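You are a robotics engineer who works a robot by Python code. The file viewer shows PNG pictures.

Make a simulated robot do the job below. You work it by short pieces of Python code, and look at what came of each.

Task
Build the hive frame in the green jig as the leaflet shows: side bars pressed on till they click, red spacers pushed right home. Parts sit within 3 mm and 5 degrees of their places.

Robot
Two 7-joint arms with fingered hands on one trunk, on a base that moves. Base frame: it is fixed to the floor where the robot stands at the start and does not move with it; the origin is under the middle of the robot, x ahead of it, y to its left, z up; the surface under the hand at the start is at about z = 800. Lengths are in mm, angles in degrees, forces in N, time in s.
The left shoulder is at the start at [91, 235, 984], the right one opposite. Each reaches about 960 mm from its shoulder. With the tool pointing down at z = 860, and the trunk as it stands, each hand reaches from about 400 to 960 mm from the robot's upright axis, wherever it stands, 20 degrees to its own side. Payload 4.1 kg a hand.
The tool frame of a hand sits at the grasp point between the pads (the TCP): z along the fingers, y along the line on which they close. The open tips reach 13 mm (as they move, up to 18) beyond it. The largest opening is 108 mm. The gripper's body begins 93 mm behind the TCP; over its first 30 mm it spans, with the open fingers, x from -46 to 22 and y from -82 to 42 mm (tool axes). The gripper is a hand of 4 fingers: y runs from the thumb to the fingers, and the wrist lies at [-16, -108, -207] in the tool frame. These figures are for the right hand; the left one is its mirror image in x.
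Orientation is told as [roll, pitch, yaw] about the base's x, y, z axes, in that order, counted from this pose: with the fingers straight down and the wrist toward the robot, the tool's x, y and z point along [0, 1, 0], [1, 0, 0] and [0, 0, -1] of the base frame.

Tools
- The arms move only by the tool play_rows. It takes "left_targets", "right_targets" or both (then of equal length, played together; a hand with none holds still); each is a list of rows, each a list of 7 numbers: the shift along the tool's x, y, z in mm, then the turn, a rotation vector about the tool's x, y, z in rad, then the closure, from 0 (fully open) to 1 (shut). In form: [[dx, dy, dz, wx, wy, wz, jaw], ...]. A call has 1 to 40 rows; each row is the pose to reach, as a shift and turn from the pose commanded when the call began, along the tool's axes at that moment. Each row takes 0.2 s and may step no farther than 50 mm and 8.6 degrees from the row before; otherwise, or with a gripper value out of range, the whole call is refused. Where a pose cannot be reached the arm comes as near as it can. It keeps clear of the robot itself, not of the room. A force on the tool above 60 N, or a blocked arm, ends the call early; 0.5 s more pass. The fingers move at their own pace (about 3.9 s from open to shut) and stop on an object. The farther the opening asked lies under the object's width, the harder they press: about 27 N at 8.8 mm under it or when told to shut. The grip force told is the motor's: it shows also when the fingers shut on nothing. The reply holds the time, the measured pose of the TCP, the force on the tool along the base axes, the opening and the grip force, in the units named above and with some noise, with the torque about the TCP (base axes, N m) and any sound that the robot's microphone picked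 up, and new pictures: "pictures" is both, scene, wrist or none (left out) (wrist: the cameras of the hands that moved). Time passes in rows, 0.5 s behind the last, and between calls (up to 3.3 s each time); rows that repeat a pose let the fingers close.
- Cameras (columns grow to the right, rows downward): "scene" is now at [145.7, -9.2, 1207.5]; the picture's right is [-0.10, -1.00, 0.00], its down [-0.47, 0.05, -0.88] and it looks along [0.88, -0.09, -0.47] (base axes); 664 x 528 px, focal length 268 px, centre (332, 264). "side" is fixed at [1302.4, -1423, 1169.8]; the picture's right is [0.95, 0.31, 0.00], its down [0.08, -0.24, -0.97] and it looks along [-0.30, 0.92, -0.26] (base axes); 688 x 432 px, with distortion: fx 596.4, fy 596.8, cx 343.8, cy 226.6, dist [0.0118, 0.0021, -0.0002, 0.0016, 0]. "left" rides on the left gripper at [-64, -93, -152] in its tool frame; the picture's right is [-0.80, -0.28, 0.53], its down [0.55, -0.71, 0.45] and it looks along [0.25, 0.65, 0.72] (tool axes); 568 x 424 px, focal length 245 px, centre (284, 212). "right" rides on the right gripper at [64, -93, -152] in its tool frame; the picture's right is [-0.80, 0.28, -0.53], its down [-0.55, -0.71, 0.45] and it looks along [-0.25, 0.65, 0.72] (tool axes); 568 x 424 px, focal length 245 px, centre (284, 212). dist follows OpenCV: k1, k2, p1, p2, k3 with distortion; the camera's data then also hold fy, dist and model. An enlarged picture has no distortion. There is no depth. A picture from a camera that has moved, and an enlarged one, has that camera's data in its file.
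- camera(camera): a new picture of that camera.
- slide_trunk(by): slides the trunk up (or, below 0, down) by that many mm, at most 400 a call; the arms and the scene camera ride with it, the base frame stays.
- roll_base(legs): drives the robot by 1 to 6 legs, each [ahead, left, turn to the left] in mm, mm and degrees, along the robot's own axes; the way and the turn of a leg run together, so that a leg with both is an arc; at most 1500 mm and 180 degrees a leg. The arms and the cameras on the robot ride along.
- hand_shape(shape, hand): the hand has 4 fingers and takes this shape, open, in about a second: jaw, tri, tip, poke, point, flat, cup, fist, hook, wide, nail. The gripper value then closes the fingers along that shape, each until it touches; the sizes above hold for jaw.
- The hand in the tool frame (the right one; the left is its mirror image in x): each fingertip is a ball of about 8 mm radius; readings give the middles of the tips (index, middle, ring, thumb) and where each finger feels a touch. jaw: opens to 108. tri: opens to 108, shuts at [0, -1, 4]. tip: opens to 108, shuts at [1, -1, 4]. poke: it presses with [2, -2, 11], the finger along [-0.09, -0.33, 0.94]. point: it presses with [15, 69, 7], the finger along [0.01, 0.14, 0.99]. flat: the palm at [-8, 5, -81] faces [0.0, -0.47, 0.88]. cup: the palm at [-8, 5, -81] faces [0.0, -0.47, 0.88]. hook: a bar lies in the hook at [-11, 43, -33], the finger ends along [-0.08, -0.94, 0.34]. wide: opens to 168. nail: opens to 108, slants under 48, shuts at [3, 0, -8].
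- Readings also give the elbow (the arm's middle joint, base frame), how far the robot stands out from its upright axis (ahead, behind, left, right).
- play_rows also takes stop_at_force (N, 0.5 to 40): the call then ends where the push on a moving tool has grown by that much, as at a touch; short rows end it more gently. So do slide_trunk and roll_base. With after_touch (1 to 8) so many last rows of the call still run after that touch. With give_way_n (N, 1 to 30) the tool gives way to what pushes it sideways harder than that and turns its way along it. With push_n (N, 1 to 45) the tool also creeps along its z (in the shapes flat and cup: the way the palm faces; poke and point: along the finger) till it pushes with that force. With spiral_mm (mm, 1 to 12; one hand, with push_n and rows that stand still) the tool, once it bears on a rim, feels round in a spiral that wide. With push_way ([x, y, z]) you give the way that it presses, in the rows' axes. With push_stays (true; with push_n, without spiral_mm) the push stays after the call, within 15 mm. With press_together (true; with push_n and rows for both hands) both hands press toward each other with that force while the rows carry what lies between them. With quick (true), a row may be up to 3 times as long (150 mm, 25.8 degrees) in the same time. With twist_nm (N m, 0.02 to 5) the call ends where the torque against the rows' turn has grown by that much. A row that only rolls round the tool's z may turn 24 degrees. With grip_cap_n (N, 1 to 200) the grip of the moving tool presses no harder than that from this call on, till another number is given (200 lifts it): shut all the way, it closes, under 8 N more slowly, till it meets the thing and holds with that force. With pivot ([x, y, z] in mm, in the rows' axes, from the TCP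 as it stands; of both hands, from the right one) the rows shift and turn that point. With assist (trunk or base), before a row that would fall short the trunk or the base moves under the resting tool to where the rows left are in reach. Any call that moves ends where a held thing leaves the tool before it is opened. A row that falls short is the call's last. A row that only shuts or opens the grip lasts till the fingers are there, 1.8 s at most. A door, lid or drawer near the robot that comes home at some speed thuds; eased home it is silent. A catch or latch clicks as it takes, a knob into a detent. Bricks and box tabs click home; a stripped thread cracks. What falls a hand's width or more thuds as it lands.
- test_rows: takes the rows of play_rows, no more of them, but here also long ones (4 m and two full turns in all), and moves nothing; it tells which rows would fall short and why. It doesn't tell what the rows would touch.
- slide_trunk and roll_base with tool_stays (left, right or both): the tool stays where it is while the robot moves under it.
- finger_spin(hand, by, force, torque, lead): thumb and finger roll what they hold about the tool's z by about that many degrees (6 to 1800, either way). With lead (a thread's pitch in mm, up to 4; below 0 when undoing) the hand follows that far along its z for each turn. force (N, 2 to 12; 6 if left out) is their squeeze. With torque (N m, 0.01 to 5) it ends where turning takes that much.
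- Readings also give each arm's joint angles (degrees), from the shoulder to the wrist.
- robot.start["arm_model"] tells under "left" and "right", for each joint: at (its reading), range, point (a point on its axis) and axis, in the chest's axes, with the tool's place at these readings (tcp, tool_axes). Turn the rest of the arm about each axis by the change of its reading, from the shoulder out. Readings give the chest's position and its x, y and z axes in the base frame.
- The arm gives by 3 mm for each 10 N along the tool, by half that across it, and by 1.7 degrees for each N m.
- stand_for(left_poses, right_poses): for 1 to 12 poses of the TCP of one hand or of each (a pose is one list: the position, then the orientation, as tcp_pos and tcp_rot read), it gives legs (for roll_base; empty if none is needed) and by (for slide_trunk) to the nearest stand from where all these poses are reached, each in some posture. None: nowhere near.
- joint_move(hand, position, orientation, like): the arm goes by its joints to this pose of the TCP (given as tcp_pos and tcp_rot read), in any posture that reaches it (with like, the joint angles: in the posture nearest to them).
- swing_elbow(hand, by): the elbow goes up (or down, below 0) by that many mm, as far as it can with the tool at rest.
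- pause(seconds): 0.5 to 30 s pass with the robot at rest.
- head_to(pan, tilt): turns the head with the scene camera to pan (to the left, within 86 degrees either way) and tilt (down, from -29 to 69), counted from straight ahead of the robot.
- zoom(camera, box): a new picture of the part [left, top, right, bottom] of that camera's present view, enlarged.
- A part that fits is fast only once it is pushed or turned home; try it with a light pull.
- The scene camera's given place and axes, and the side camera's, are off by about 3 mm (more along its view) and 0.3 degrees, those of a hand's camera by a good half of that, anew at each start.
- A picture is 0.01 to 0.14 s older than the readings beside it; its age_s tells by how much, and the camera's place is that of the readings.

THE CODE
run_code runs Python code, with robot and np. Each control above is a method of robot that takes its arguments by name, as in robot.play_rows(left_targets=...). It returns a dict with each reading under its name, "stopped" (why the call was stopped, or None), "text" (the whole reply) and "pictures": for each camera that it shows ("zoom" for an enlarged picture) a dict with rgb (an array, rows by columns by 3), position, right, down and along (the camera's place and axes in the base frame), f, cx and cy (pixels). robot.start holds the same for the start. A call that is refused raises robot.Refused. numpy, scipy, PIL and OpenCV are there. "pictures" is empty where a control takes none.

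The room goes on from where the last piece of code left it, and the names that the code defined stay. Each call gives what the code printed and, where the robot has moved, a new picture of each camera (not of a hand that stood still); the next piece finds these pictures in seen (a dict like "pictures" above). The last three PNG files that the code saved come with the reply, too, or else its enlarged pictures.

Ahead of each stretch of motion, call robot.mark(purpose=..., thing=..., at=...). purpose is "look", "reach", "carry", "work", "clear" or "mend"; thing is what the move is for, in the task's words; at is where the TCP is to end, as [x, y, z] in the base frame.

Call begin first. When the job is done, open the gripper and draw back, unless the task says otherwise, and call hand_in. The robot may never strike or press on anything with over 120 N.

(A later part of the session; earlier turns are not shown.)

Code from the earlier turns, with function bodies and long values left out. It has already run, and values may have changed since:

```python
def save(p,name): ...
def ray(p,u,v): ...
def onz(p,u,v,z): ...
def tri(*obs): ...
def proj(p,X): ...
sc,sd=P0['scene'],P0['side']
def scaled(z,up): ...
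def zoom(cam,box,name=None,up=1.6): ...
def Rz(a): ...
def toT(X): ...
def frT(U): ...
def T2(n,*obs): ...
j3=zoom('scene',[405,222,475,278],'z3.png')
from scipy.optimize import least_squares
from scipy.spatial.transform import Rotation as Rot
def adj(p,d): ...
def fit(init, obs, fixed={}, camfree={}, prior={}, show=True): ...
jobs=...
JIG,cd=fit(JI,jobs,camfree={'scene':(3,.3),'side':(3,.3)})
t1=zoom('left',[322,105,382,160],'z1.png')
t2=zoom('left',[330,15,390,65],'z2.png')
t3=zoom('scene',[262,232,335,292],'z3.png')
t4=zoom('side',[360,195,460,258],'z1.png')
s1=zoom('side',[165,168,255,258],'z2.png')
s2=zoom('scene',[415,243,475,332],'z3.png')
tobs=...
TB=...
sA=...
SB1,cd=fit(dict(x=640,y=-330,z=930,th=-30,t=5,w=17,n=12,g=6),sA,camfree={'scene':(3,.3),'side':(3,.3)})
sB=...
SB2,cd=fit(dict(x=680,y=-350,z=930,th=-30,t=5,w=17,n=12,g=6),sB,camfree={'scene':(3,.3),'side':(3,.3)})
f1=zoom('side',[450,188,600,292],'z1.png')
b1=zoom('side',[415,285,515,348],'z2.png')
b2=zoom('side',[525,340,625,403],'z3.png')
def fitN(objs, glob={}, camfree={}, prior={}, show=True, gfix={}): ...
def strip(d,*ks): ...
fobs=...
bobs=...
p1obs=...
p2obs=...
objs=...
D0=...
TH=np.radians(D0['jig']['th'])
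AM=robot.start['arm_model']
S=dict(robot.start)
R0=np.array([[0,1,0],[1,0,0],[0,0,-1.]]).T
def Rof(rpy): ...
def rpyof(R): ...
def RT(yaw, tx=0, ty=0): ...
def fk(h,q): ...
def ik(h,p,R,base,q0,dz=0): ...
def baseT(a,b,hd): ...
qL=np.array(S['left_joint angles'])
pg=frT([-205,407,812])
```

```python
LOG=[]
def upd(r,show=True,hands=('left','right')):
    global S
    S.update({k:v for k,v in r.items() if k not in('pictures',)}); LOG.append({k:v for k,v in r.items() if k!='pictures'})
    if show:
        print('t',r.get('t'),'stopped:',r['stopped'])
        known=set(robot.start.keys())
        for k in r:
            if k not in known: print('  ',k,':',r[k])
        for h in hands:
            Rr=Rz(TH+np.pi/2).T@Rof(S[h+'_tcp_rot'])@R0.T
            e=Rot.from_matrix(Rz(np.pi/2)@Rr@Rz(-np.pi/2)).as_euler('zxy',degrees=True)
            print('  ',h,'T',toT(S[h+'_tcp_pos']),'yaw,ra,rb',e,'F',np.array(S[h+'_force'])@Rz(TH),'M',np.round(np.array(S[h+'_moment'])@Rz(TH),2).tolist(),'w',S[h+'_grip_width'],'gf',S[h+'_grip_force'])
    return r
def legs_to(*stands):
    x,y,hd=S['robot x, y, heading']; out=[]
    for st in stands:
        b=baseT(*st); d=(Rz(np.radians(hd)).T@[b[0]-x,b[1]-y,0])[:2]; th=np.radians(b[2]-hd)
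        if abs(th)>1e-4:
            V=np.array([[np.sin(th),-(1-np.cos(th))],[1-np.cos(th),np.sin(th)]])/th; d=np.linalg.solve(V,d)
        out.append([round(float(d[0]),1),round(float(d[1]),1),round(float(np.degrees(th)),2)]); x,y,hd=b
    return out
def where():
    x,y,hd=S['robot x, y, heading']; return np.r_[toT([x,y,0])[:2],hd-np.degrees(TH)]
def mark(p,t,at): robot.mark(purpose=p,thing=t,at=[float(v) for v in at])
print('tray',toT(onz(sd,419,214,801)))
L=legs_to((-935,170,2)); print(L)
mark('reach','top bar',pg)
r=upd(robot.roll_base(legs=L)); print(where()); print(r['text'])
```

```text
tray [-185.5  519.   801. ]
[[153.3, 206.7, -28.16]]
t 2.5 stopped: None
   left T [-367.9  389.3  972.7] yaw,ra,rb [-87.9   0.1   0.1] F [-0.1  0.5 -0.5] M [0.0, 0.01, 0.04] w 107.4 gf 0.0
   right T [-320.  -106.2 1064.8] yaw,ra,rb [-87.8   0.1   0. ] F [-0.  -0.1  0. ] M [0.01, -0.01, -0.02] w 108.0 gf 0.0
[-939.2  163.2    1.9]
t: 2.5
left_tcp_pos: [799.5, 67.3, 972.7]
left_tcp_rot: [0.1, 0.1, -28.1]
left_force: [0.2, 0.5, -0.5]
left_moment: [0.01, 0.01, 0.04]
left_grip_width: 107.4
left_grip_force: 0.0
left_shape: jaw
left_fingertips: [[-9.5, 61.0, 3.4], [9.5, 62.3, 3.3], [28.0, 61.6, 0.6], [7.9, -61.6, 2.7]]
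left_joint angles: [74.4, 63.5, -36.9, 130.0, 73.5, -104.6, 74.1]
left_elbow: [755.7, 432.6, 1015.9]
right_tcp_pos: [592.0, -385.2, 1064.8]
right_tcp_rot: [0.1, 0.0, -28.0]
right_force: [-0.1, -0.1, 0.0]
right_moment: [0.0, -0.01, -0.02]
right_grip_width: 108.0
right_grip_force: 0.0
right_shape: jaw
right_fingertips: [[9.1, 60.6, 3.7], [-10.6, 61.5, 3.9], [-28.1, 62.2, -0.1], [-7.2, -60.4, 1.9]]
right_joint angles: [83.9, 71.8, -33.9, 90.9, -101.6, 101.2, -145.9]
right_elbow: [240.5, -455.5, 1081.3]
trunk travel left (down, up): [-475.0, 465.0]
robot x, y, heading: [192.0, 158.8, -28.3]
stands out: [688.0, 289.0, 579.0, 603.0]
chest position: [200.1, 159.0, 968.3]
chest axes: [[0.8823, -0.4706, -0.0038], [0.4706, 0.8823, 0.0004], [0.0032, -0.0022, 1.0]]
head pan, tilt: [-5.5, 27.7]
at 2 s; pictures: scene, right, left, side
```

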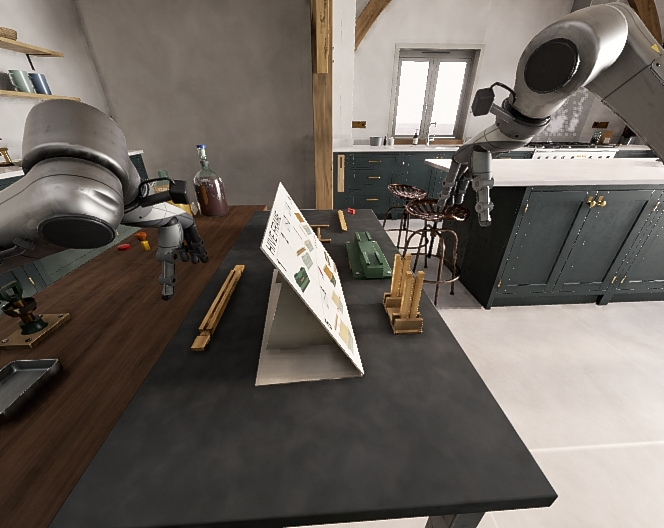

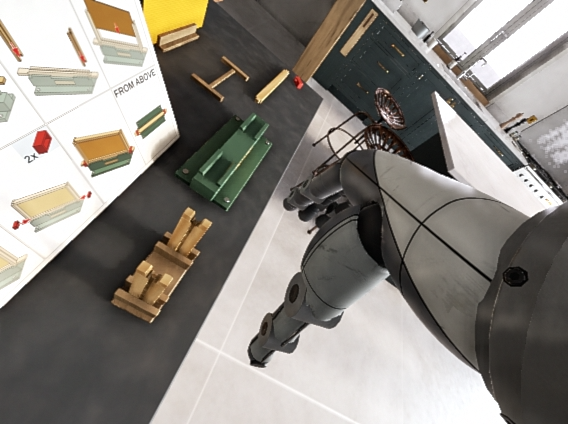

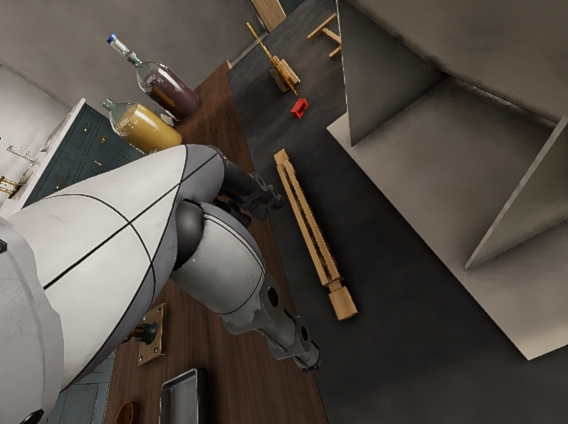

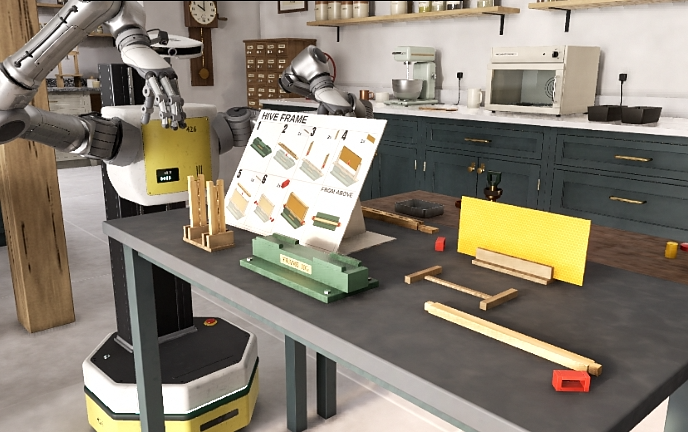

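```python
print('post',toT(onz(sd,26,332,0)),toT(onz(sd,75,322,0)))
x,_=tri((seen['side'],493,174),(seen['scene'],8,288)); print('holder top',toT(x),_)
print('island',toT(onz(seen['scene'],489,308,0)),toT(onz(seen['scene'],660,301,0)),'stool',toT(onz(seen['scene'],435,305,0)),toT(onz(seen['scene'],453,295,0)))
def zat(cam,X,half,name=None,up=1.6):
    p=robot.camera(camera=cam)['pictures'][cam]; H,W=p['rgb'].shape[:2]
    uv=proj(p,X); c=(uv.min(0)+uv.max(0))/2; dist=np.mean((np.atleast_2d(X)-p['position'])@p['along'])
    e=(uv.max(0)-uv.min(0))/2+half*p['f']/dist
    hw=max(e[0],e[1]*W/H,12); hh=hw*H/W; hw=min(hw,W/2-1); hh=min(hh,H/2-1)
    c=np.clip(c,[hw,hh],[W-hw,H-hh])
    return zoom(cam,[c[0]-hw,c[1]-hh,c[0]+hw,c[1]+hh],name,up)
u1=zat('left',frT([-350,407,810]),50,'z1.png')
u2=zat('left',frT([-60,407,810]),50,'z2.png')
u3=zat('scene',frT([[-380,407,810],[-30,407,810]]),15,'z3.png')
```

```text
post [-2042.8   -41.4     0. ] [-2007.8   163.7     0. ]
holder top [-216.3  891.2  861.7] [1.7, 1.7]
island [  725.6 -1084.5     0. ] [  731.2 -2439.      0. ] stool [ 785.3 -702.7    0. ] [ 904.9 -897.1    0. ]
at 2 s; pictures: z1.png, z2.png, z3.png
```

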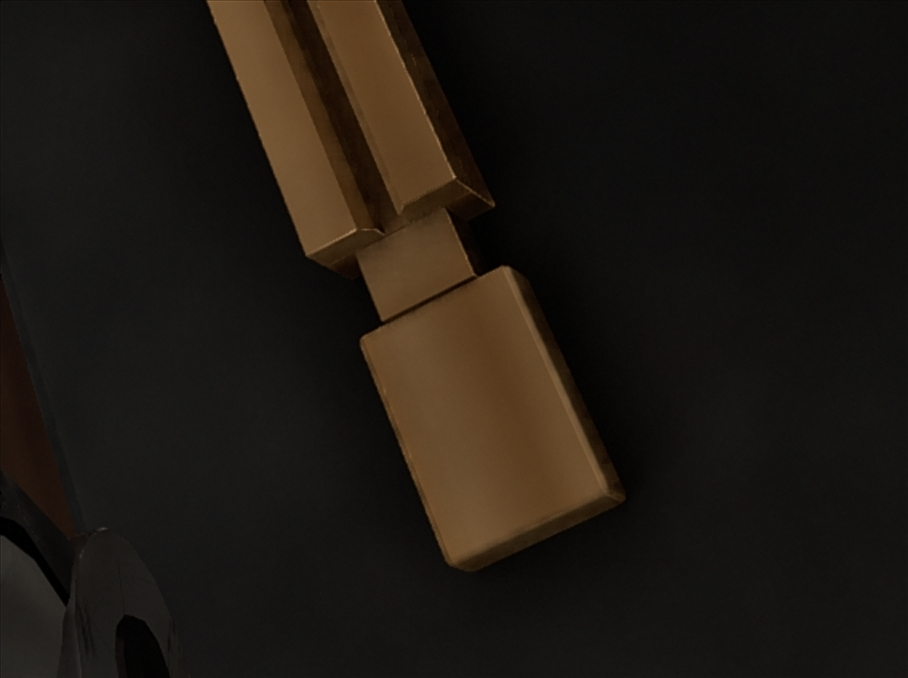

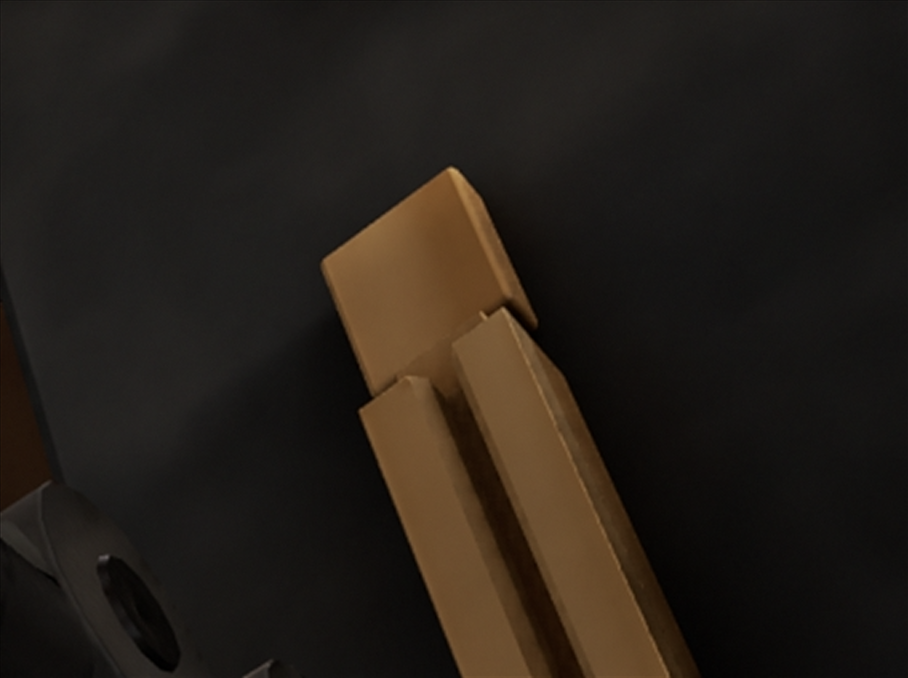

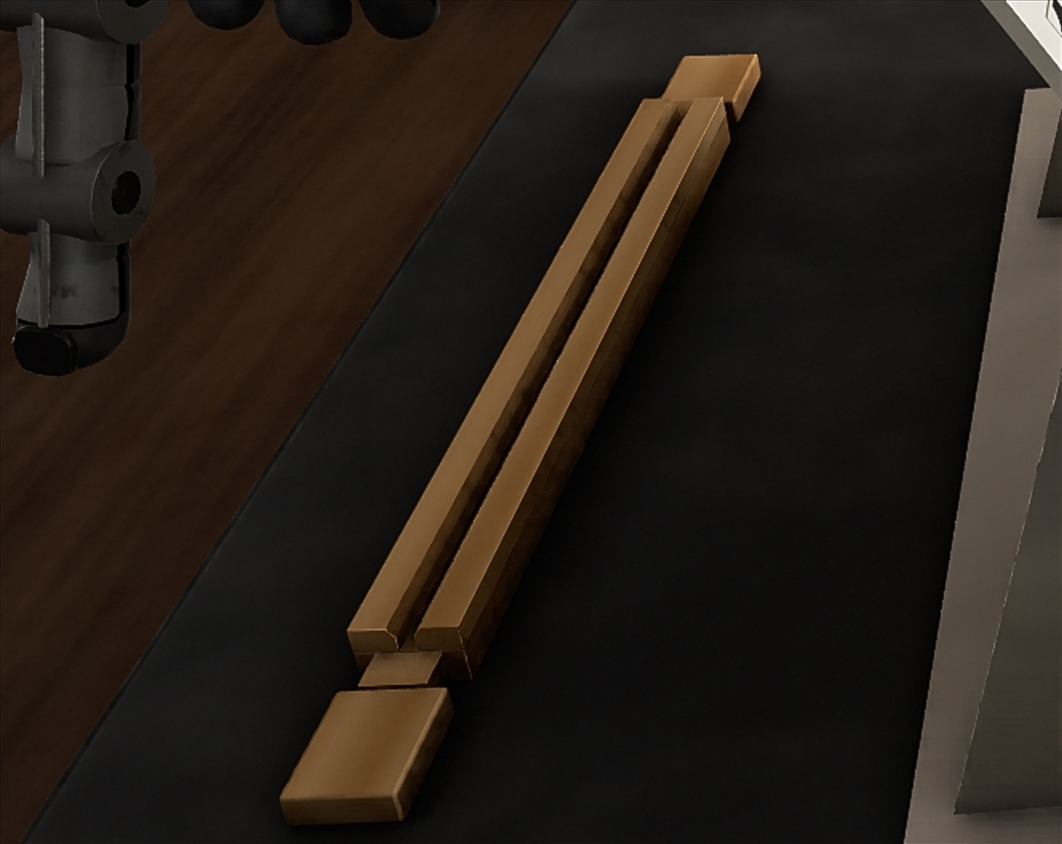

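```python
def adj(p,d):
    q=dict(p); C=np.array([p['right'],p['down'],p['along']]).T
    C2=C@Rot.from_rotvec(np.radians(d[3:6])).as_matrix()
    q['position']=np.array(p['position'])+C@d[:3]
    q['right'],q['down'],q['along']=C2.T
    return q
tobs2=[(u1,[(305,256,'-Lb,Wt,Ht'),(456,176,'-Lb,-Wt,Ht'),(496,206,'-Lb,-Wt,0'),(359,338,'-Ln,Wl,hl'),(507,263,'-Ln,-Wl,hl'),(446,565,'-Ll,Wl,hl'),(610,494,'-Ll,-Wl,hl'),(356,252,'-Lb,Wn,hl'),(445,207,'-Lb,-Wn,hl'),(382,321,'-Lk,Wn,hl'),(475,275,'-Lk,-Wn,hl')]),
(u2,[(359,410,'Lb,Wt,Ht'),(503,307,'Lb,-Wt,Ht'),(320,263,'Ll,Wl,hl'),(451,164,'Ll,-Wl,hl'),(372,398,'Ln,Wl,hl')]),
(u3,[(347,630,'-Lb,Wt,Ht'),(459,627,'-Lb,-Wt,Ht'),(471,679,'-Lb,-Wt,0'),(279,798,'-Ll,Wl,hl'),(395,795,'-Ll,-Wl,hl'),(402,822,'-Ll,-Wl,0'),(336,691,'-Ln,Wl,hl'),(446,688,'-Ln,-Wl,hl'),(643,99,'Lb,Wt,Ht'),(722,97,'Lb,-Wt,Ht'),(683,56,'Ll,Wl,hl'),(757,54,'Ll,-Wl,hl')])]
v1=zat('right',frT([[-140,-60,810],[-140,60,810],[140,60,850],[140,-60,810]]),5,'z1.png')
v2=zat('right',frT([[-341,-30,940],[-260,-30,940]]),30,'z2.png')
v3=zat('scene',frT([[-341,-30,940],[-260,-30,940],[-140,60,810],[140,60,850]]),25,'z3.png')
```

```text
at 2 s; pictures: z1.png, z2.png, z3.png
```

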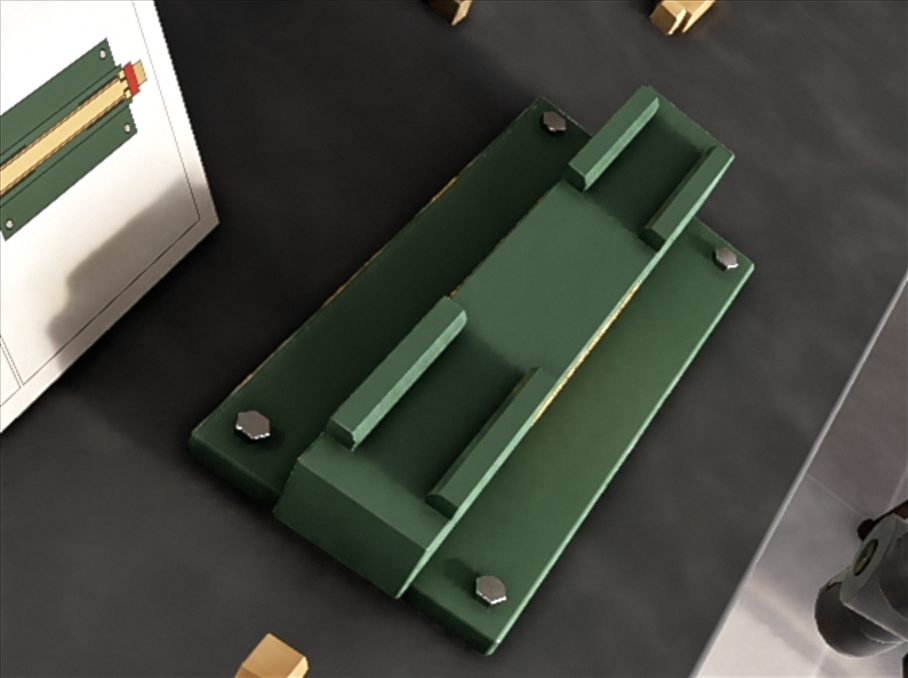

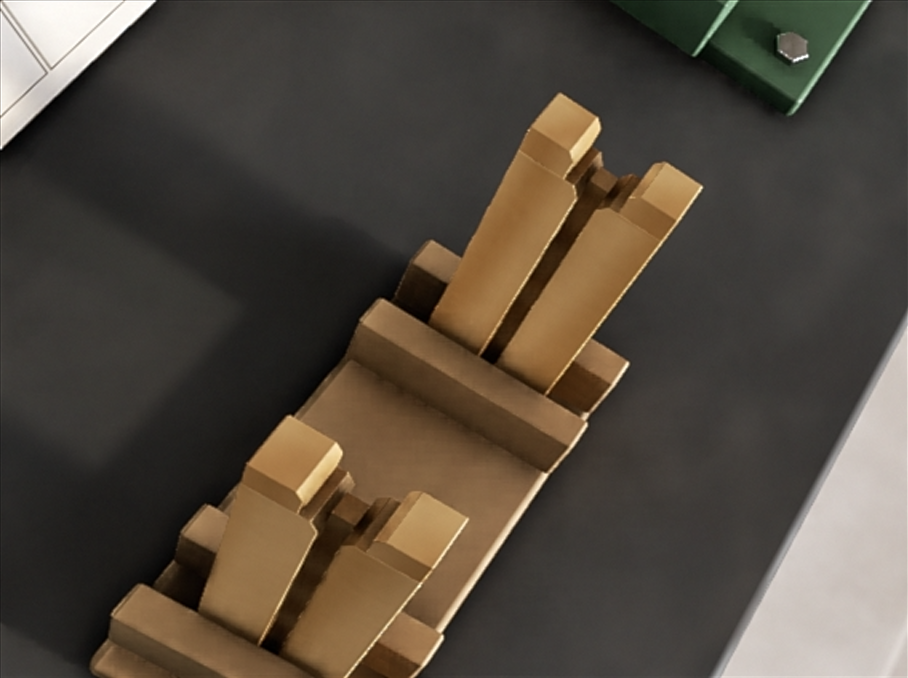

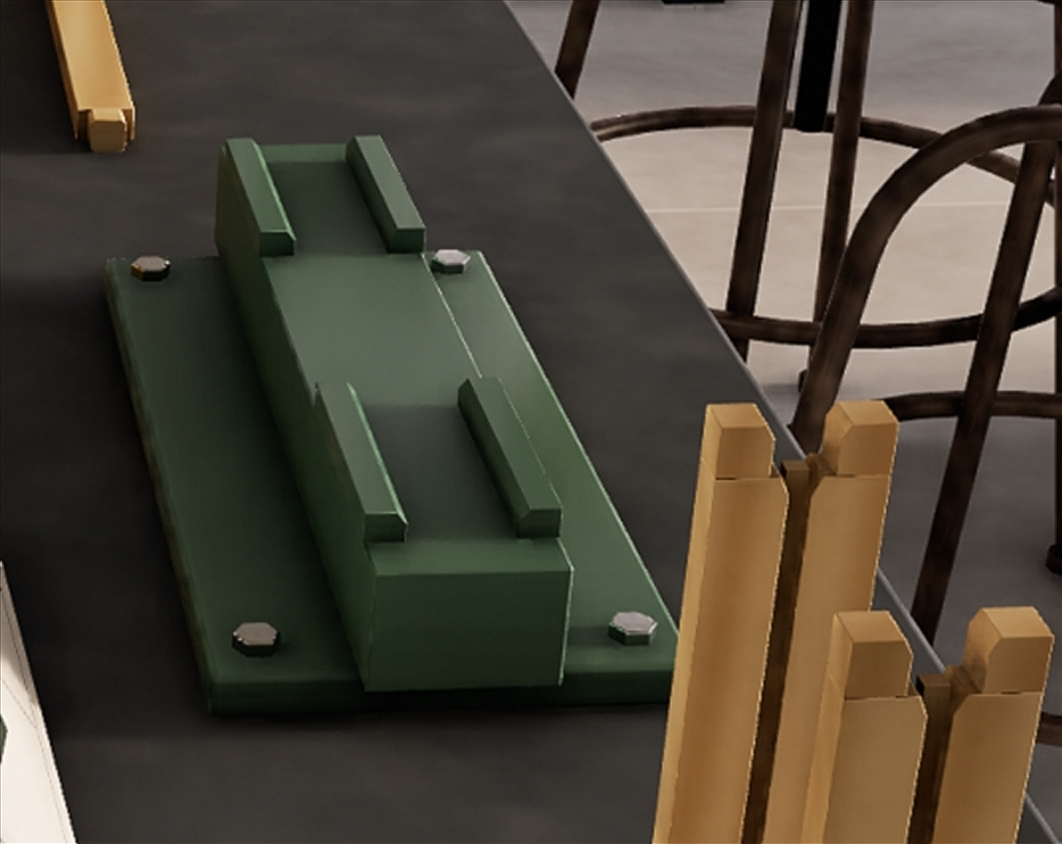

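```python
jobs2=[(v1,[(330,419,'-r1,Wb,hr'),(447,295,'-r0,Wb,hr'),(569,165,'r0,Wb,hr'),(456,509,'-r1,-Wb,hr'),(558,378,'-r0,-Wb,hr'),(665,241,'r0,-Wb,hr'),(734,155,'r1,-Wb,hr'),(297,459,'-La,Wb,hb'),(428,553,'-La,-Wb,hb'),(398,600,'-La,-Wb,hp'),(273,511,'-La,Wb,hp'),(352,451,'-r1,wi,hb'),(425,501,'-r1,-wi,hb'),(497,644,'-Lp,-Wp,hp'),(755,265,'Lp,-Wp,hp'),(541,95,'Lp,Wp,hp'),(191,433,'-Lp,Wp,hp')]),
(v3,[(363,515,'-r1,Wb,hr'),(362,543,'-r1,Wb,hb'),(405,542,'-r1,wi,hb'),(517,538,'-r1,-wi,hb'),(559,537,'-r1,-Wb,hb'),(561,509,'-r1,-Wb,hr'),(374,574,'-La,Wb,hb'),(574,568,'-La,-Wb,hb'),(562,686,'-La,-Wb,hp'),(366,692,'-La,Wb,hp'),(260,233,'r0,Wb,hr'),(259,256,'r0,Wb,hb'),(295,255,'r0,wi,hb'),(388,253,'r0,-wi,hb'),(423,252,'r0,-Wb,hb'),(425,229,'r0,-Wb,hr'),(227,139,'r1,Wb,hr'),(380,136,'r1,-Wb,hr'),(499,377,'-r0,-Wb,hr')])]
sA2=[(v2,[(245,465,'-t,w,0'),(288,415,'t,w,0'),(469,519,'t,-w,0'),(432,571,'-t,-w,0'),(240,481,'-t,w,-n'),(421,583,'-t,-w,-n'),(297,513,'-t,g,-n'),(366,552,'-t,-g,-n')]),
(v3,[(835,613,'t,w,0'),(851,643,'-t,w,0'),(1034,606,'t,-w,0'),(1055,636,'-t,-w,0'),(843,699,'-t,w,-n'),(1044,692,'-t,-w,-n'),(906,697,'-t,g,-n'),(982,694,'-t,-g,-n')])]
sB2=[(v2,[(531,127,'-t,w,0'),(560,92,'t,w,0'),(703,186,'t,-w,0'),(677,222,'-t,-w,0'),(520,150,'-t,w,-n'),(662,240,'-t,-w,-n'),(563,178,'-t,g,-n'),(618,212,'-t,-g,-n')]),
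(v3,[(708,405,'t,w,0'),(720,428,'-t,w,0'),(884,400,'t,-w,0'),(899,423,'-t,-w,0'),(715,479,'-t,w,-n'),(891,474,'-t,-w,-n'),(771,477,'-t,g,-n'),(836,475,'-t,-g,-n')])]
sA[1]=(s2,[p for p in sA[1][1] if not p[2].startswith('-t') or not p[2].endswith(',0')]); sB[1]=(s2,[p for p in sB[1][1] if not p[2].startswith('-t') or not p[2].endswith(',0')])
objs['jig']=(objs['jig'][0],jobs+jobs2,objs['jig'][2]); objs['top']=(dict(objs['top'][0],Lk=140),tobs+tobs2,objs['top'][2])
objs['sb1']=(SB1,sA+sA2,{}); objs['sb2']=(SB2,sB+sB2,{})
CF={'scene':(3,.3),'side':(3,.3),'left':(2,.2),'right':(2,.2)}
D0,g0,cd0=fitN(objs,dict(zt=800,st=8,sW=18,sH=17,swi=13,sk=4),CF,prior={('','zt'):(800,5)})
for o in D0: print(o,toT([D0[o]['x'],D0[o]['y'],D0[o]['z']]),round(D0[o]['th']-np.degrees(TH),2))
```

```text
jig x=922.06(1.07), y=-453.87(0.93), th=-30.10(0.10), hp=11.77(0.22), hb=44.96(0.20), hr=52.73(0.21), La=138.55(0.34), Wb=23.80(0.08), Lp=129.65(0.32), Wp=59.48(0.17), r0=50.12(0.17), r1=123.85(0.29), wi=13.73(0.11)
top x=949.26(1.19), y=1.50(1.12), th=-30.10(0.10), Lb=129.24(0.31), Wt=12.99(0.08), Ht=16.44(0.16), hl=8.26(0.15), Ln=140.82(0.35), Ll=174.84(0.40), Wl=12.69(0.07), Wn=7.94(0.10), Lk=140.23(0.38)
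sb1 x=612.96(0.57), y=-309.27(0.49), z=944.39(1.81), th=-30.18(0.30), t=4.95(0.10), w=17.01(0.08), n=10.83(0.17), g=6.48(0.11)
sb2 x=682.26(0.68), y=-349.45(0.56), z=944.34(1.80), th=-30.06(0.38), t=4.99(0.12), w=16.96(0.09), n=10.75(0.17), g=6.35(0.13)
sheet x=1285.89(1.76), y=-300.57(1.82), th=-30.06(0.32), rx=-2.58(0.34), L=132.66(0.54), H=115.84(0.43), t=1.60(0.39)
bot x=1281.95(1.77), y=-610.12(1.62), th=-30.65(0.13), Lb=128.94(0.29), Lt=140.05(0.32), W=9.79(0.14), H=11.65(0.21), w=5.96(0.17)
sp1 x=1366.96(1.98), y=-725.33(1.87), th=-74.11(0.32)
sp2 x=1130.38(1.46), y=-202.78(1.42), th=1.86(0.42)
 zt=800.12(1.92), st=7.89(0.09), sW=18.87(0.09), sH=18.82(0.14), swi=13.42(0.10), sk=4.41(0.12)
scene [1.89, -0.74, 0.32, -0.09, -0.07, -0.09]
side [-0.35, -2.53, -0.44, -0.21, 0.27, -0.19]
left [0.98, 2.24, 2.1, -0.11, 0.17, -0.11]
right [-1.72, -0.7, -7.36, -0.07, -0.04, 0.15]
rms px [1.8, 1.7, 2.4, 2.2, 1.3, 2.9, 2.1, 1.4, 1.6, 1.8, 3.2, 1.2, 0.7, 1.4, 1.1, 0.9, 0.7, 0.9, 1.2, 1.0, 0.4, 1.0, 0.9, 1.8, 0.9, 1.0]
jig [ -0.1   0.3 800.1] 0.06
top [-205.4  407.7  800.1] 0.06
sb1 [-340.   -30.   944.4] -0.02
sb2 [-259.9  -29.9  944.3] 0.1
sheet [237.4 315.6 806.1] 0.1
bot [389.5  46.  800.1] -0.49
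sp1 [520.9 -10.9 800.1] -43.95
sp2 [ 53.8 322.1 800.1] 32.02
at 2 s; pictures: none, as the robot has not moved
```

```python
from scipy.spatial.transform import Slerp
from scipy.ndimage import gaussian_filter1d
CMD={}; JAW={'left':0.,'right':0.}
def meas(h): return np.array(S[h+'_tcp_pos'],float),Rof(S[h+'_tcp_rot'])
def sync(*hs):
    for h in hs or ('left','right'): CMD[h]=meas(h)
sync()
def dense(h,wps,v,w,blend):
    ps=[CMD[h][0]]+[np.array(x[0],float) for x in wps]; Rs=[CMD[h][1]]
    for x in wps: Rs.append(Rs[-1] if x[1] is None else x[1])
    js=[JAW[h]]
    for x in wps: js.append(js[-1] if len(x)<3 or x[2] is None else x[2])
    s=[0]
    for i in range(1,len(ps)):
        s.append(s[-1]+max(np.linalg.norm(ps[i]-ps[i-1])/v,np.degrees(Rot.from_matrix(Rs[i]@Rs[i-1].T).magnitude())/w,1e-3))
    s=np.array(s); N=600; u=np.linspace(0,s[-1],N)
    P=np.stack([np.interp(u,s,np.array(ps)[:,k]) for k in range(3)],1)
    Q=Slerp(s,Rot.from_matrix(Rs))(np.clip(u,0,s[-1])).as_quat()
    for i in range(1,N):
        if Q[i]@Q[i-1]<0: Q[i]*=-1
    A=np.c_[P,Q]
    if blend>0 and len(wps)>1:
        B=np.r_[2*A[0]-A[:0:-1],A,2*A[-1]-A[-2::-1]]
        A=gaussian_filter1d(B,min(blend/s[-1],0.2)*N,axis=0)[N-1:2*N-1]
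    return s[-1],A,np.interp(u,s,js)
def plan(moves,v=40,w=7,blend=0.5,ease=True,n=None,hold=0):
    D={h:dense(h,wp,v,w,blend) for h,wp in moves.items()}
    L=max(d[0] for d in D.values())
    if n is None: n=max(1,int(np.ceil(L+(2 if ease else 0)-1e-6)))
    sp=np.ones(n)
    if ease and n>2: sp=np.minimum(1,np.minimum(np.arange(1,n+1),np.arange(n,0,-1))/3)
    f=np.cumsum(sp)/sp.sum(); out={}; poses={}
    for h,(l,A,J) in D.items():
        p0,Rr=CMD[h]; rows=[]; poses[h]=[]; g=np.linspace(0,1,len(A))
        for x in list(f)+[1]*hold:
            a=np.array([np.interp(x,g,A[:,k]) for k in range(7)]); R=Rot.from_quat(a[3:]).as_matrix(); j=float(np.clip(np.interp(x,g,J),0,1))
            rows.append([*map(float,Rr.T@(a[:3]-p0)),*map(float,Rot.from_matrix(Rr.T@R).as_rotvec()),j]); poses[h].append((a[:3],R,j))
        out[h+'_targets']=rows
    return out,poses
def go(moves,test=False,v=40,w=7,blend=0.5,ease=True,n=None,hold=0,**kw):
    rows,poses=plan(moves,v,w,blend,ease,n,hold)
    if test: print(len(list(rows.values())[0]),robot.test_rows(**rows)['text']); return poses
    r=upd(robot.play_rows(**rows,**kw),hands=list(moves))
    for h in moves:
        CMD[h]=poses[h][-1][:2]; JAW[h]=poses[h][-1][2]
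        if r['stopped'] or 'push_n' in kw or 'give_way_n' in kw: sync(h)
    return r
def cw(wd): return 1-wd/108
pg=frT([-209.4,407.7,817])
mv={'left':[(frT([-240,415,900]),RT(-170),cw(52)),(pg+[0,0,28],RT(-180),cw(46))]}
go(mv,test=True)
mark('reach','top bar',pg)
r=go(mv); print(S['left_fingertips'],S['left_joint angles'])
```

```text
16 every row is in reach
left fingertips at the last pose, as now bent (base frame): [[907.0, -44.0, 842.0], [923.0, -54.0, 842.0], [939.0, -63.0, 846.0], [983.0, 54.0, 844.0]]
t 6.7 stopped: None
   left joints allow a turn about the tool's z of : [30.0, -230.0]
   left T [-209.8  409.1  846.2] yaw,ra,rb [-179.9   -0.1   -0.1] F [0.6 0.2 0.1] M [0.01, 0.03, 0.0] w 45.3 gf 0.1
[[-7.6, 30.9, 4.5], [10.5, 31.1, 4.2], [26.6, 31.4, 0.0], [3.2, -31.0, 2.9]] [72.4, 43.8, -34.6, 67.4, 101.7, -95.3, -53.3]
at 7 s; pictures: scene, left, side
```

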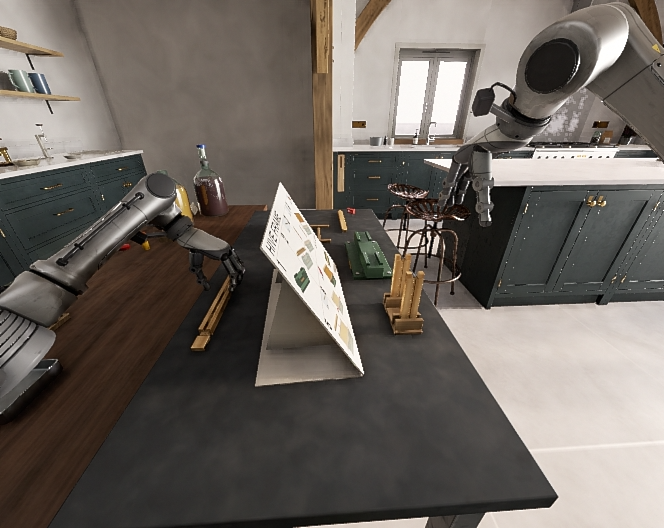

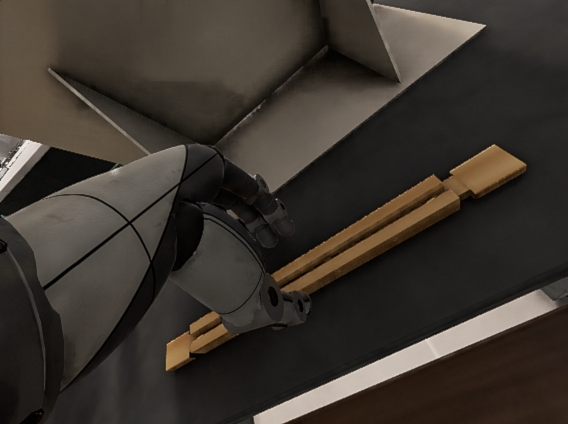

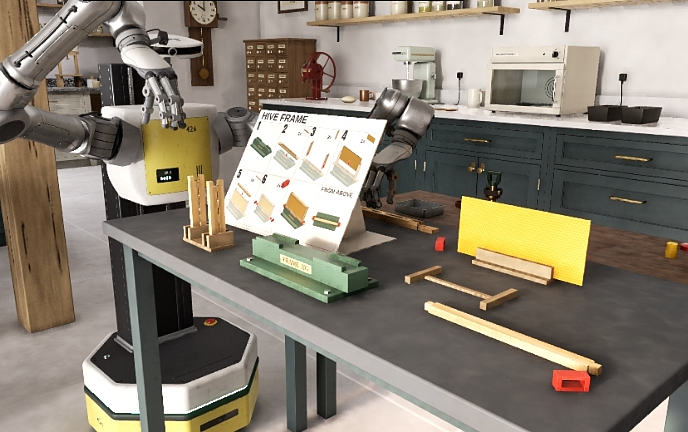

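```python
u4=zat('left',frT([-355,407,808]),45,'z1.png')
u5=zat('left',frT([-55,407,808]),40,'z2.png')
u6=zat('scene',frT([-209,407,830]),70,'z3.png')
def tips(h): p,R=meas(h); return np.array(S[h+'_fingertips'])@R.T+p
print(proj(adj(u6,cd0['scene']),tips('left')))
```

```text
[[673.9 378. ]
 [704.1 316.8]
 [726.6 245.1]
 [308.1 346.3]]
at 7 s; pictures: z1.png, z2.png, z3.png
```

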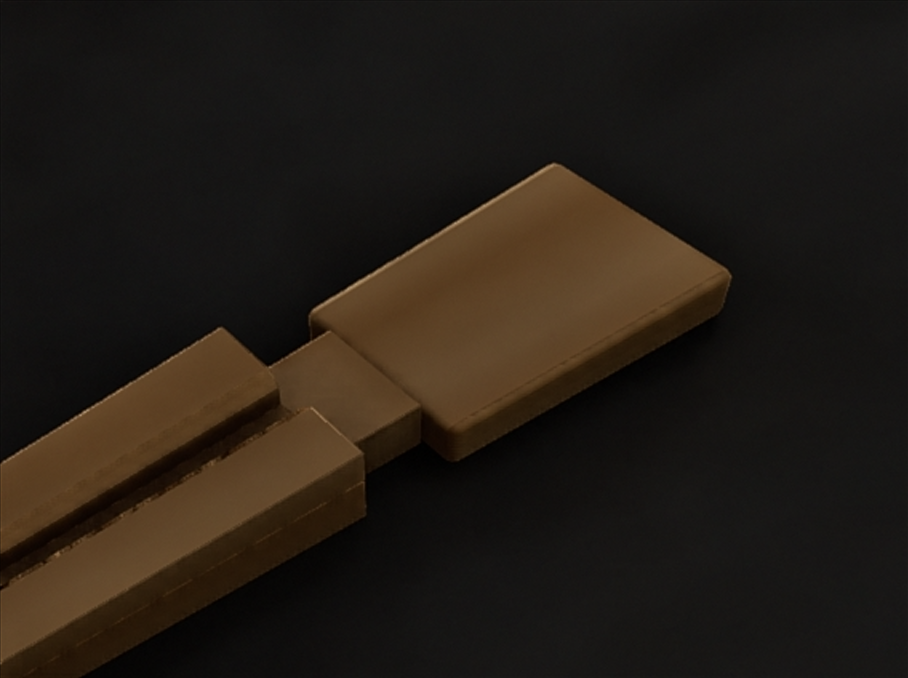

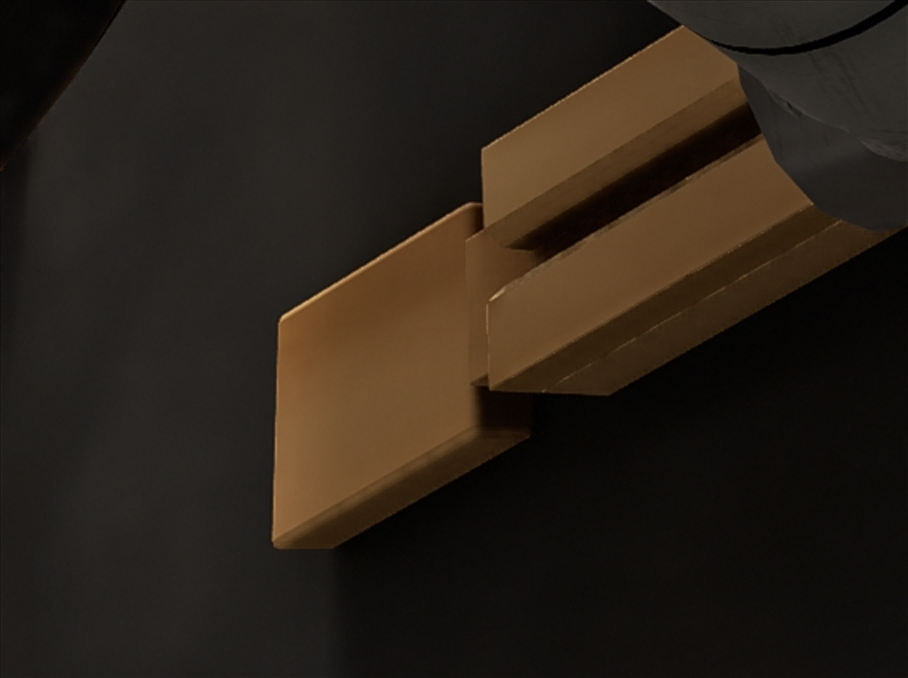

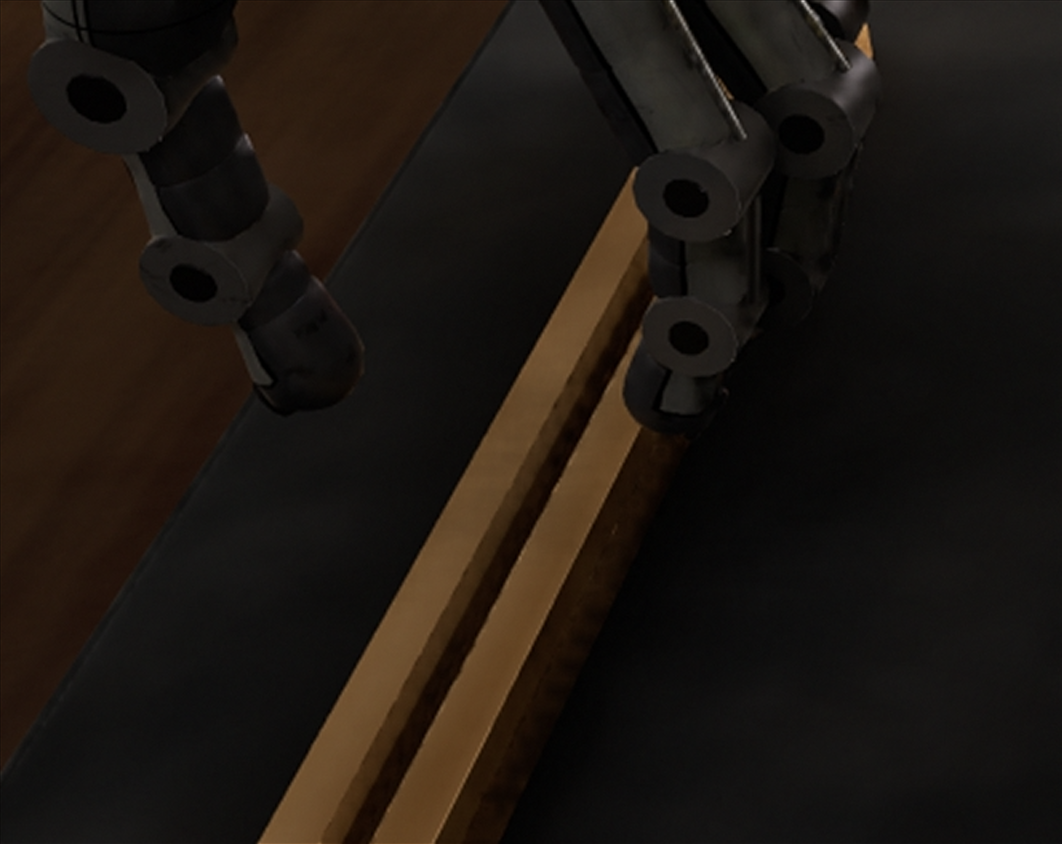

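```python
tobs3=[(u4,[(221,326,'-Lb,-Wt,Ht'),(363,453,'-Lb,Wt,Ht'),(366,515,'-Lb,Wt,0'),(554,161,'-Ll,-Wl,hl'),(733,274,'-Ll,Wl,hl'),(456,431,'-Ln,Wl,hl'),(455,464,'-Ln,Wl,0'),(308,312,'-Ln,-Wl,hl'),(329,331,'-Lk,-Wn,hl'),(420,406,'-Lk,Wn,hl')]),
(u5,[(482,148,'Lb,-Wt,Ht'),(490,390,'Lb,Wt,Ht'),(610,395,'Lb,Wt,0'),(279,317,'Ll,-Wl,hl'),(272,548,'Ll,Wl,hl'),(334,548,'Ll,Wl,0'),(469,201,'Ln,-Wl,hl'),(531,436,'Ln,Wl,0'),(466,238,'Lk,-Wn,hl'),(471,384,'Lk,Wn,hl')])]
objs['top']=(objs['top'][0],tobs+tobs2+tobs3,objs['top'][2])
CF={'scene':(3,.3),'side':(3,.3),'left':(2.5,.2),'right':(2.5,.2)}
D0,g0,cd0=fitN(objs,dict(zt=800,st=8,sW=18,sH=17,swi=13,sk=4),CF,prior={('','zt'):(800,5)})
for o in D0: print(o,toT([D0[o]['x'],D0[o]['y'],D0[o]['z']]),round(D0[o]['th']-np.degrees(TH),2))
```

```text
jig x=922.04(0.36), y=-455.49(0.35), th=-30.25(0.05), hp=11.77(0.21), hb=44.99(0.18), hr=52.78(0.19), La=138.73(0.25), Wb=23.83(0.06), Lp=129.81(0.24), Wp=59.56(0.13), r0=50.18(0.15), r1=124.00(0.21), wi=13.75(0.10)
top x=950.49(0.14), y=0.07(0.13), th=-30.20(0.04), Lb=129.57(0.13), Wt=13.01(0.06), Ht=16.51(0.14), hl=8.43(0.12), Ln=141.35(0.15), Ll=175.07(0.15), Wl=12.76(0.05), Wn=7.97(0.08), Lk=140.82(0.19)
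sb1 x=612.92(0.34), y=-309.84(0.36), z=944.05(1.77), th=-30.33(0.29), t=4.96(0.10), w=17.02(0.08), n=10.84(0.17), g=6.49(0.11)
sb2 x=682.18(0.32), y=-350.26(0.35), z=944.01(1.77), th=-30.21(0.37), t=5.00(0.12), w=16.97(0.08), n=10.75(0.17), g=6.36(0.13)
sheet x=1286.86(0.51), y=-302.88(1.10), th=-30.19(0.31), rx=-2.56(0.34), L=132.82(0.49), H=116.04(0.36), t=1.60(0.39)
bot x=1282.04(0.62), y=-612.88(0.64), th=-30.79(0.10), Lb=129.12(0.18), Lt=140.24(0.20), W=9.81(0.14), H=11.67(0.21), w=5.97(0.17)
sp1 x=1366.85(0.75), y=-728.48(0.80), th=-74.26(0.31)
sp2 x=1131.39(0.35), y=-204.63(0.72), th=1.70(0.41)
 zt=799.67(1.78), st=7.90(0.09), sW=18.90(0.08), sH=18.85(0.14), swi=13.44(0.09), sk=4.42(0.12)
scene [1.17, -0.63, 0.93, -0.08, 0.06, -0.01]
side [-3.78, -1.89, -3.58, -0.22, 0.43, -0.16]
left [2.21, 1.77, 2.65, 0.03, 0.03, 0.09]
right [-1.54, -0.53, -7.21, -0.14, 0.05, 0.26]
rms px [1.8, 1.7, 2.4, 2.2, 1.3, 3.2, 2.6, 1.7, 1.4, 1.9, 3.1, 1.4, 2.1, 3.0, 0.7, 1.5, 1.1, 0.9, 0.7, 0.9, 1.2, 1.1, 0.5, 1.0, 0.9, 1.8, 0.9, 1.0]
jig [  0.7  -1.1 799.7] -0.09
top [-203.6  407.1  799.7] -0.04
sb1 [-339.8  -30.5  944.1] -0.17
sb2 [-259.6  -30.6  944. ] -0.05
sheet [239.4 314.1 805.7] -0.03
bot [391.   43.7 799.7] -0.63
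sp1 [522.4 -13.7 799.7] -44.1
sp2 [ 55.6 321.  799.7] 31.86
at 7 s; pictures: none, as the robot has not moved
```

```python
sync('left')
pg=frT([-207.6,407.1,814.3])
mark('reach','top bar',pg)
r=go({'left':[(pg,RT(-180),cw(38))]},v=12,stop_at_force=4)
print(S['left_fingertips'])
def grip(h,j,n=2,**kw):
    r=upd(robot.play_rows(**{h+'_targets':[[0,0,0,0,0,0,float(j)]]*n},**kw),hands=[h]); JAW[h]=j; print('   tips',S[h+'_fingertips']); return r
if not r['stopped']:
    r=grip('left',cw(17),grip_cap_n=18)
```

```text
t 8.7 stopped: None
   left joints allow a turn about the tool's z of : [30.0, -230.0]
   left T [-208.6  406.7  813.5] yaw,ra,rb [180.    0.1   0.1] F [ 0.6 -0.6  0. ] M [-0.03, -0.03, 0.03] w 39.3 gf 0.0
[[-8.0, 26.3, 4.6], [9.8, 26.9, 4.2], [27.6, 27.0, 0.2], [1.6, -28.7, 2.5]]
t 10.2 stopped: None
   left_mean force : [0.01, 0.05, 0.13]
   left_touch : [[-9.3, 11.7, 3.7], [10.9, 12.0, 3.4], [27.6, 12.3, 0.3], [0.9, -13.9, 2.6]]
   right_mean force : [-0.01, 0.18, -0.05]
   left joints allow a turn about the tool's z of : [30.0, -230.0]
   left T [-208.3  406.6  813.6] yaw,ra,rb [180.    0.    0.1] F [ 0.3  0.2 -0.1] M [0.01, 0.01, 0.0] w 22.2 gf 17.6
   tips [[-9.3, 16.4, 3.7], [10.1, 17.9, 3.7], [27.3, 18.3, 0.4], [0.9, -18.6, 3.1]]
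at 10 s; pictures: scene, left, side
```

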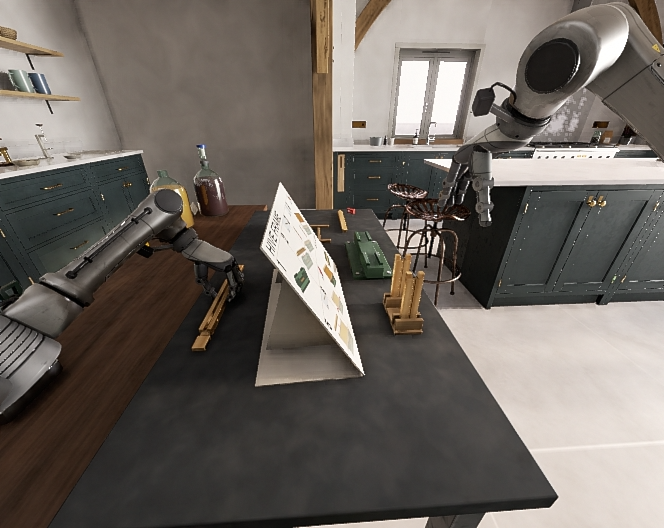

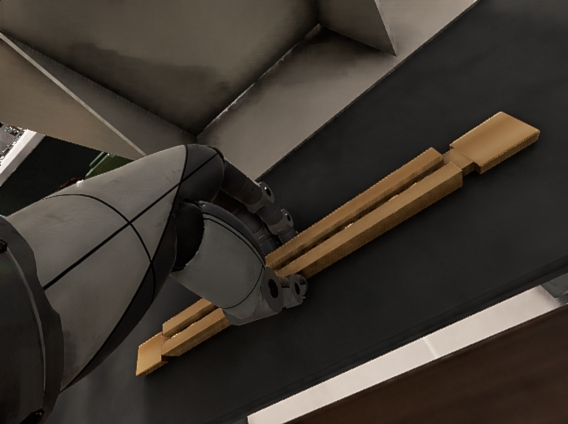

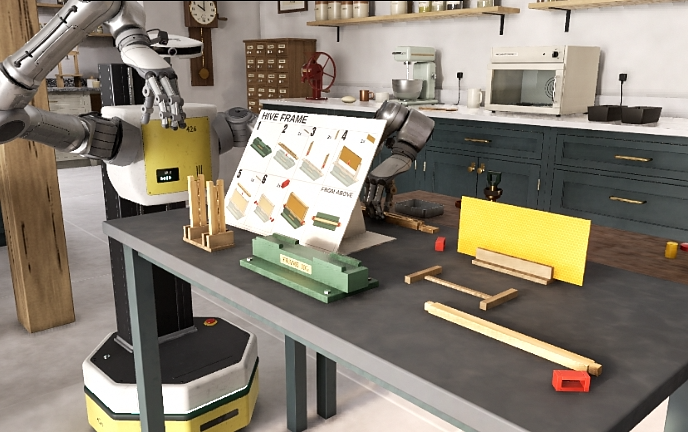

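```python
GT={'top':(meas('left'))}
PL=[((4,0,859),0),((-340,-30,925),-90),((-260,-30,985),-90),((-135,0,1000),-90),((135,0,965),-90),((135,0,1010),-90),((56,321,815),32),((-150,0,855),0),((-200,0,855),0)]
PR=[((239,320,910),0),((239,320,960),0),((0,0,1100),0),((0,0,955),0),((391,44,812),0),((522,-14,815),-44),((150,0,855),0),((200,0,855),0)]
qL0=np.array(robot.start['left_joint angles']); qR0=np.array(robot.start['right_joint angles'])
for st in [(40,-560,90),(0,-540,90)]:
    print(st)
    for h,PP,q0 in (('left',PL,qL0),('right',PR,qR0)):
        for p,y in PP:
            q,e,pts=ik(h,frT(p),RT(y),baseT(*st),q0); print('  ',h,p,y,q,round(e,1),'elb',toT(pts[3]))
```

```text
(40, -560, 90)
   left (4, 0, 859) 0 [ 95.1  49.9 -78.7 131.9  63.4 -88.7 104.1] 0.0 elb [-354.7 -129.6 1076.9]
   left (-340, -30, 925) -90 [ 54.6  83.  -22.9 101.8 129.  -93.7 -47.5] 0.0 elb [-547.5 -316.4 1005.5]
   left (-260, -30, 985) -90 [ 67.2  77.4 -26.  105.  129.2 -93.6 -33.7] 0.0 elb [-521.9 -270.5 1024.9]
   left (-135, 0, 1000) -90 [ 77.7  62.6 -32.2 105.  120.6 -90.1 -20.7] 0.0 elb [-453.6 -186.7 1027.2]
   left (135, 0, 965) -90 [ 87.4  31.1 -43.6  99.9  98.6 -81.3  -1.5] 0.0 elb [-259.4  -88.8 1012.8]
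   left (135, 0, 1010) -90 [ 92.2  31.3 -42.3  95.8 102.4 -83.4  -2. ] 0.0 elb [-251.5  -91.2 1046. ]
   left (56, 321, 815) 32 [ 100.7    0.5 -107.    21.    89.5  -69.3   77.2] 15.4 elb [ -42.5 -113.  1004.9]
   left (-150, 0, 855) 0 [ 73.   69.6 -59.5 139.1  60.9 -88.4  85.1] 0.0 elb [-486.7 -218.9 1008.9]
   left (-200, 0, 855) 0 [ 63.7  74.9 -50.  138.9  61.7 -86.8  77.5] 0.0 elb [-517.  -257.8  991.2]
   right (239, 320, 910) 0 [  93.6   36.7  -64.5   29.9 -102.6   66.9 -166.8] 0.0 elb [ 357.5  -97.7 1053.7]
   right (239, 320, 960) 0 [  98.1   34.4  -61.7   22.4 -103.3   70.4 -171.5] 0.0 elb [ 334.7  -98.7 1080.5]
   right (0, 0, 1100) 0 [ 125.7   42.3  -76.9   81.6  -86.3   90.3 -112.9] 0.0 elb [ 333.5 -183.6 1245.5]
   right (0, 0, 955) 0 [112.4  40.8 -75.5  97.1 -98.9  86.6 -98.8] 0.0 elb [ 346.9 -136.  1171.5]
   right (391, 44, 812) 0 [  61.9   85.6  -52.9  106.4 -105.6   63.8 -139.2] 0.0 elb [ 624.7 -315.1 1021.8]
   right (522, -14, 815) -44 [  60.4   96.9  -54.6  110.2 -113.4   79.6 -102.9] 0.0 elb [ 640.2 -379.1 1057.4]
   right (150, 0, 855) 0 [  90.9   59.6  -68.1  115.9 -110.6   84.5 -102.8] 0.0 elb [ 493.5 -164.4 1073.5]
   right (200, 0, 855) 0 [  85.2   66.7  -63.2  117.8 -110.2   83.2 -109.1] 0.0 elb [ 536.5 -196.6 1058.1]
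(0, -540, 90)
   left (4, 0, 859) 0 [ 99.8  44.5 -81.5 131.7  65.4 -89.  110.3] 0.0 elb [-354.1  -98.5 1096.8]
   left (-340, -30, 925) -90 [ 51.5  81.1 -17.5 109.7 127.9 -91.6 -39.7] 0.0 elb [-587.2 -293.7  991.1]
   left (-260, -30, 985) -90 [ 66.3  74.8 -22.7 111.7 127.9 -91.6 -26. ] 0.0 elb [-556.  -239.1 1014.6]
   left (-135, 0, 1000) -90 [ 78.2  59.4 -31.6 109.8 118.5 -88.3 -13.8] 0.0 elb [-478.6 -153.  1023.1]
   left (135, 0, 965) -90 [ 89.2  26.9 -45.  100.   96.  -80.1   2.7] 0.0 elb [-268.8  -64.9 1016. ]
   left (135, 0, 1010) -90 [ 93.9  27.2 -43.3  95.9  99.9 -82.2   2.1] 0.0 elb [-261.2  -68.2 1049.1]
   left (56, 321, 815) 32 [ 101.9   -2.7 -106.7   21.    89.5  -71.3   80. ] 14.2 elb [ -61.5 -102.7 1005.3]
   left (-150, 0, 855) 0 [ 79.6  65.7 -65.5 141.9  61.3 -90.6  93.3] 0.0 elb [-501.3 -174.  1027. ]
   left (-200, 0, 855) 0 [ 69.6  71.3 -55.4 142.7  61.4 -90.2  85.4] 0.0 elb [-537.8 -211.6 1001. ]
   right (239, 320, 910) 0 [  91.3   44.4  -65.3   40.  -101.3   67.5 -164.5] 0.0 elb [ 369.   -93.3 1052.3]
   right (239, 320, 960) 0 [  95.7   43.   -64.3   34.4 -100.5   71.1 -168.1] 0.0 elb [ 352.5  -92.9 1078.1]
   right (0, 0, 1100) 0 [ 125.7   48.9  -76.6   89.   -84.8   90.5 -111.9] 0.0 elb [ 335.1 -177.9 1247.2]
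   right (0, 0, 955) 0 [111.7  47.1 -74.9 104.5 -97.8  86.9 -97.6] 0.0 elb [ 347.3 -129.3 1173.8]
   right (391, 44, 812) 0 [  57.7   92.2  -52.2  106.9 -101.2   58.7 -144.3] 0.0 elb [ 597.7 -335.5 1036. ]
   right (522, -14, 815) -44 [  55.8  103.3  -54.   109.3 -110.7   72.8 -107. ] 0.0 elb [ 603.4 -397.5 1074.2]
   right (150, 0, 855) 0 [  87.2   66.4  -64.6  121.1 -109.7   84.3 -104.9] 0.0 elb [ 491.7 -174.4 1066.7]
   right (200, 0, 855) 0 [  80.2   73.6  -58.5  122.  -108.9   82.3 -112.3] 0.0 elb [ 531.1 -213.3 1050.8]
at 10 s; pictures: none, as the robot has not moved
```

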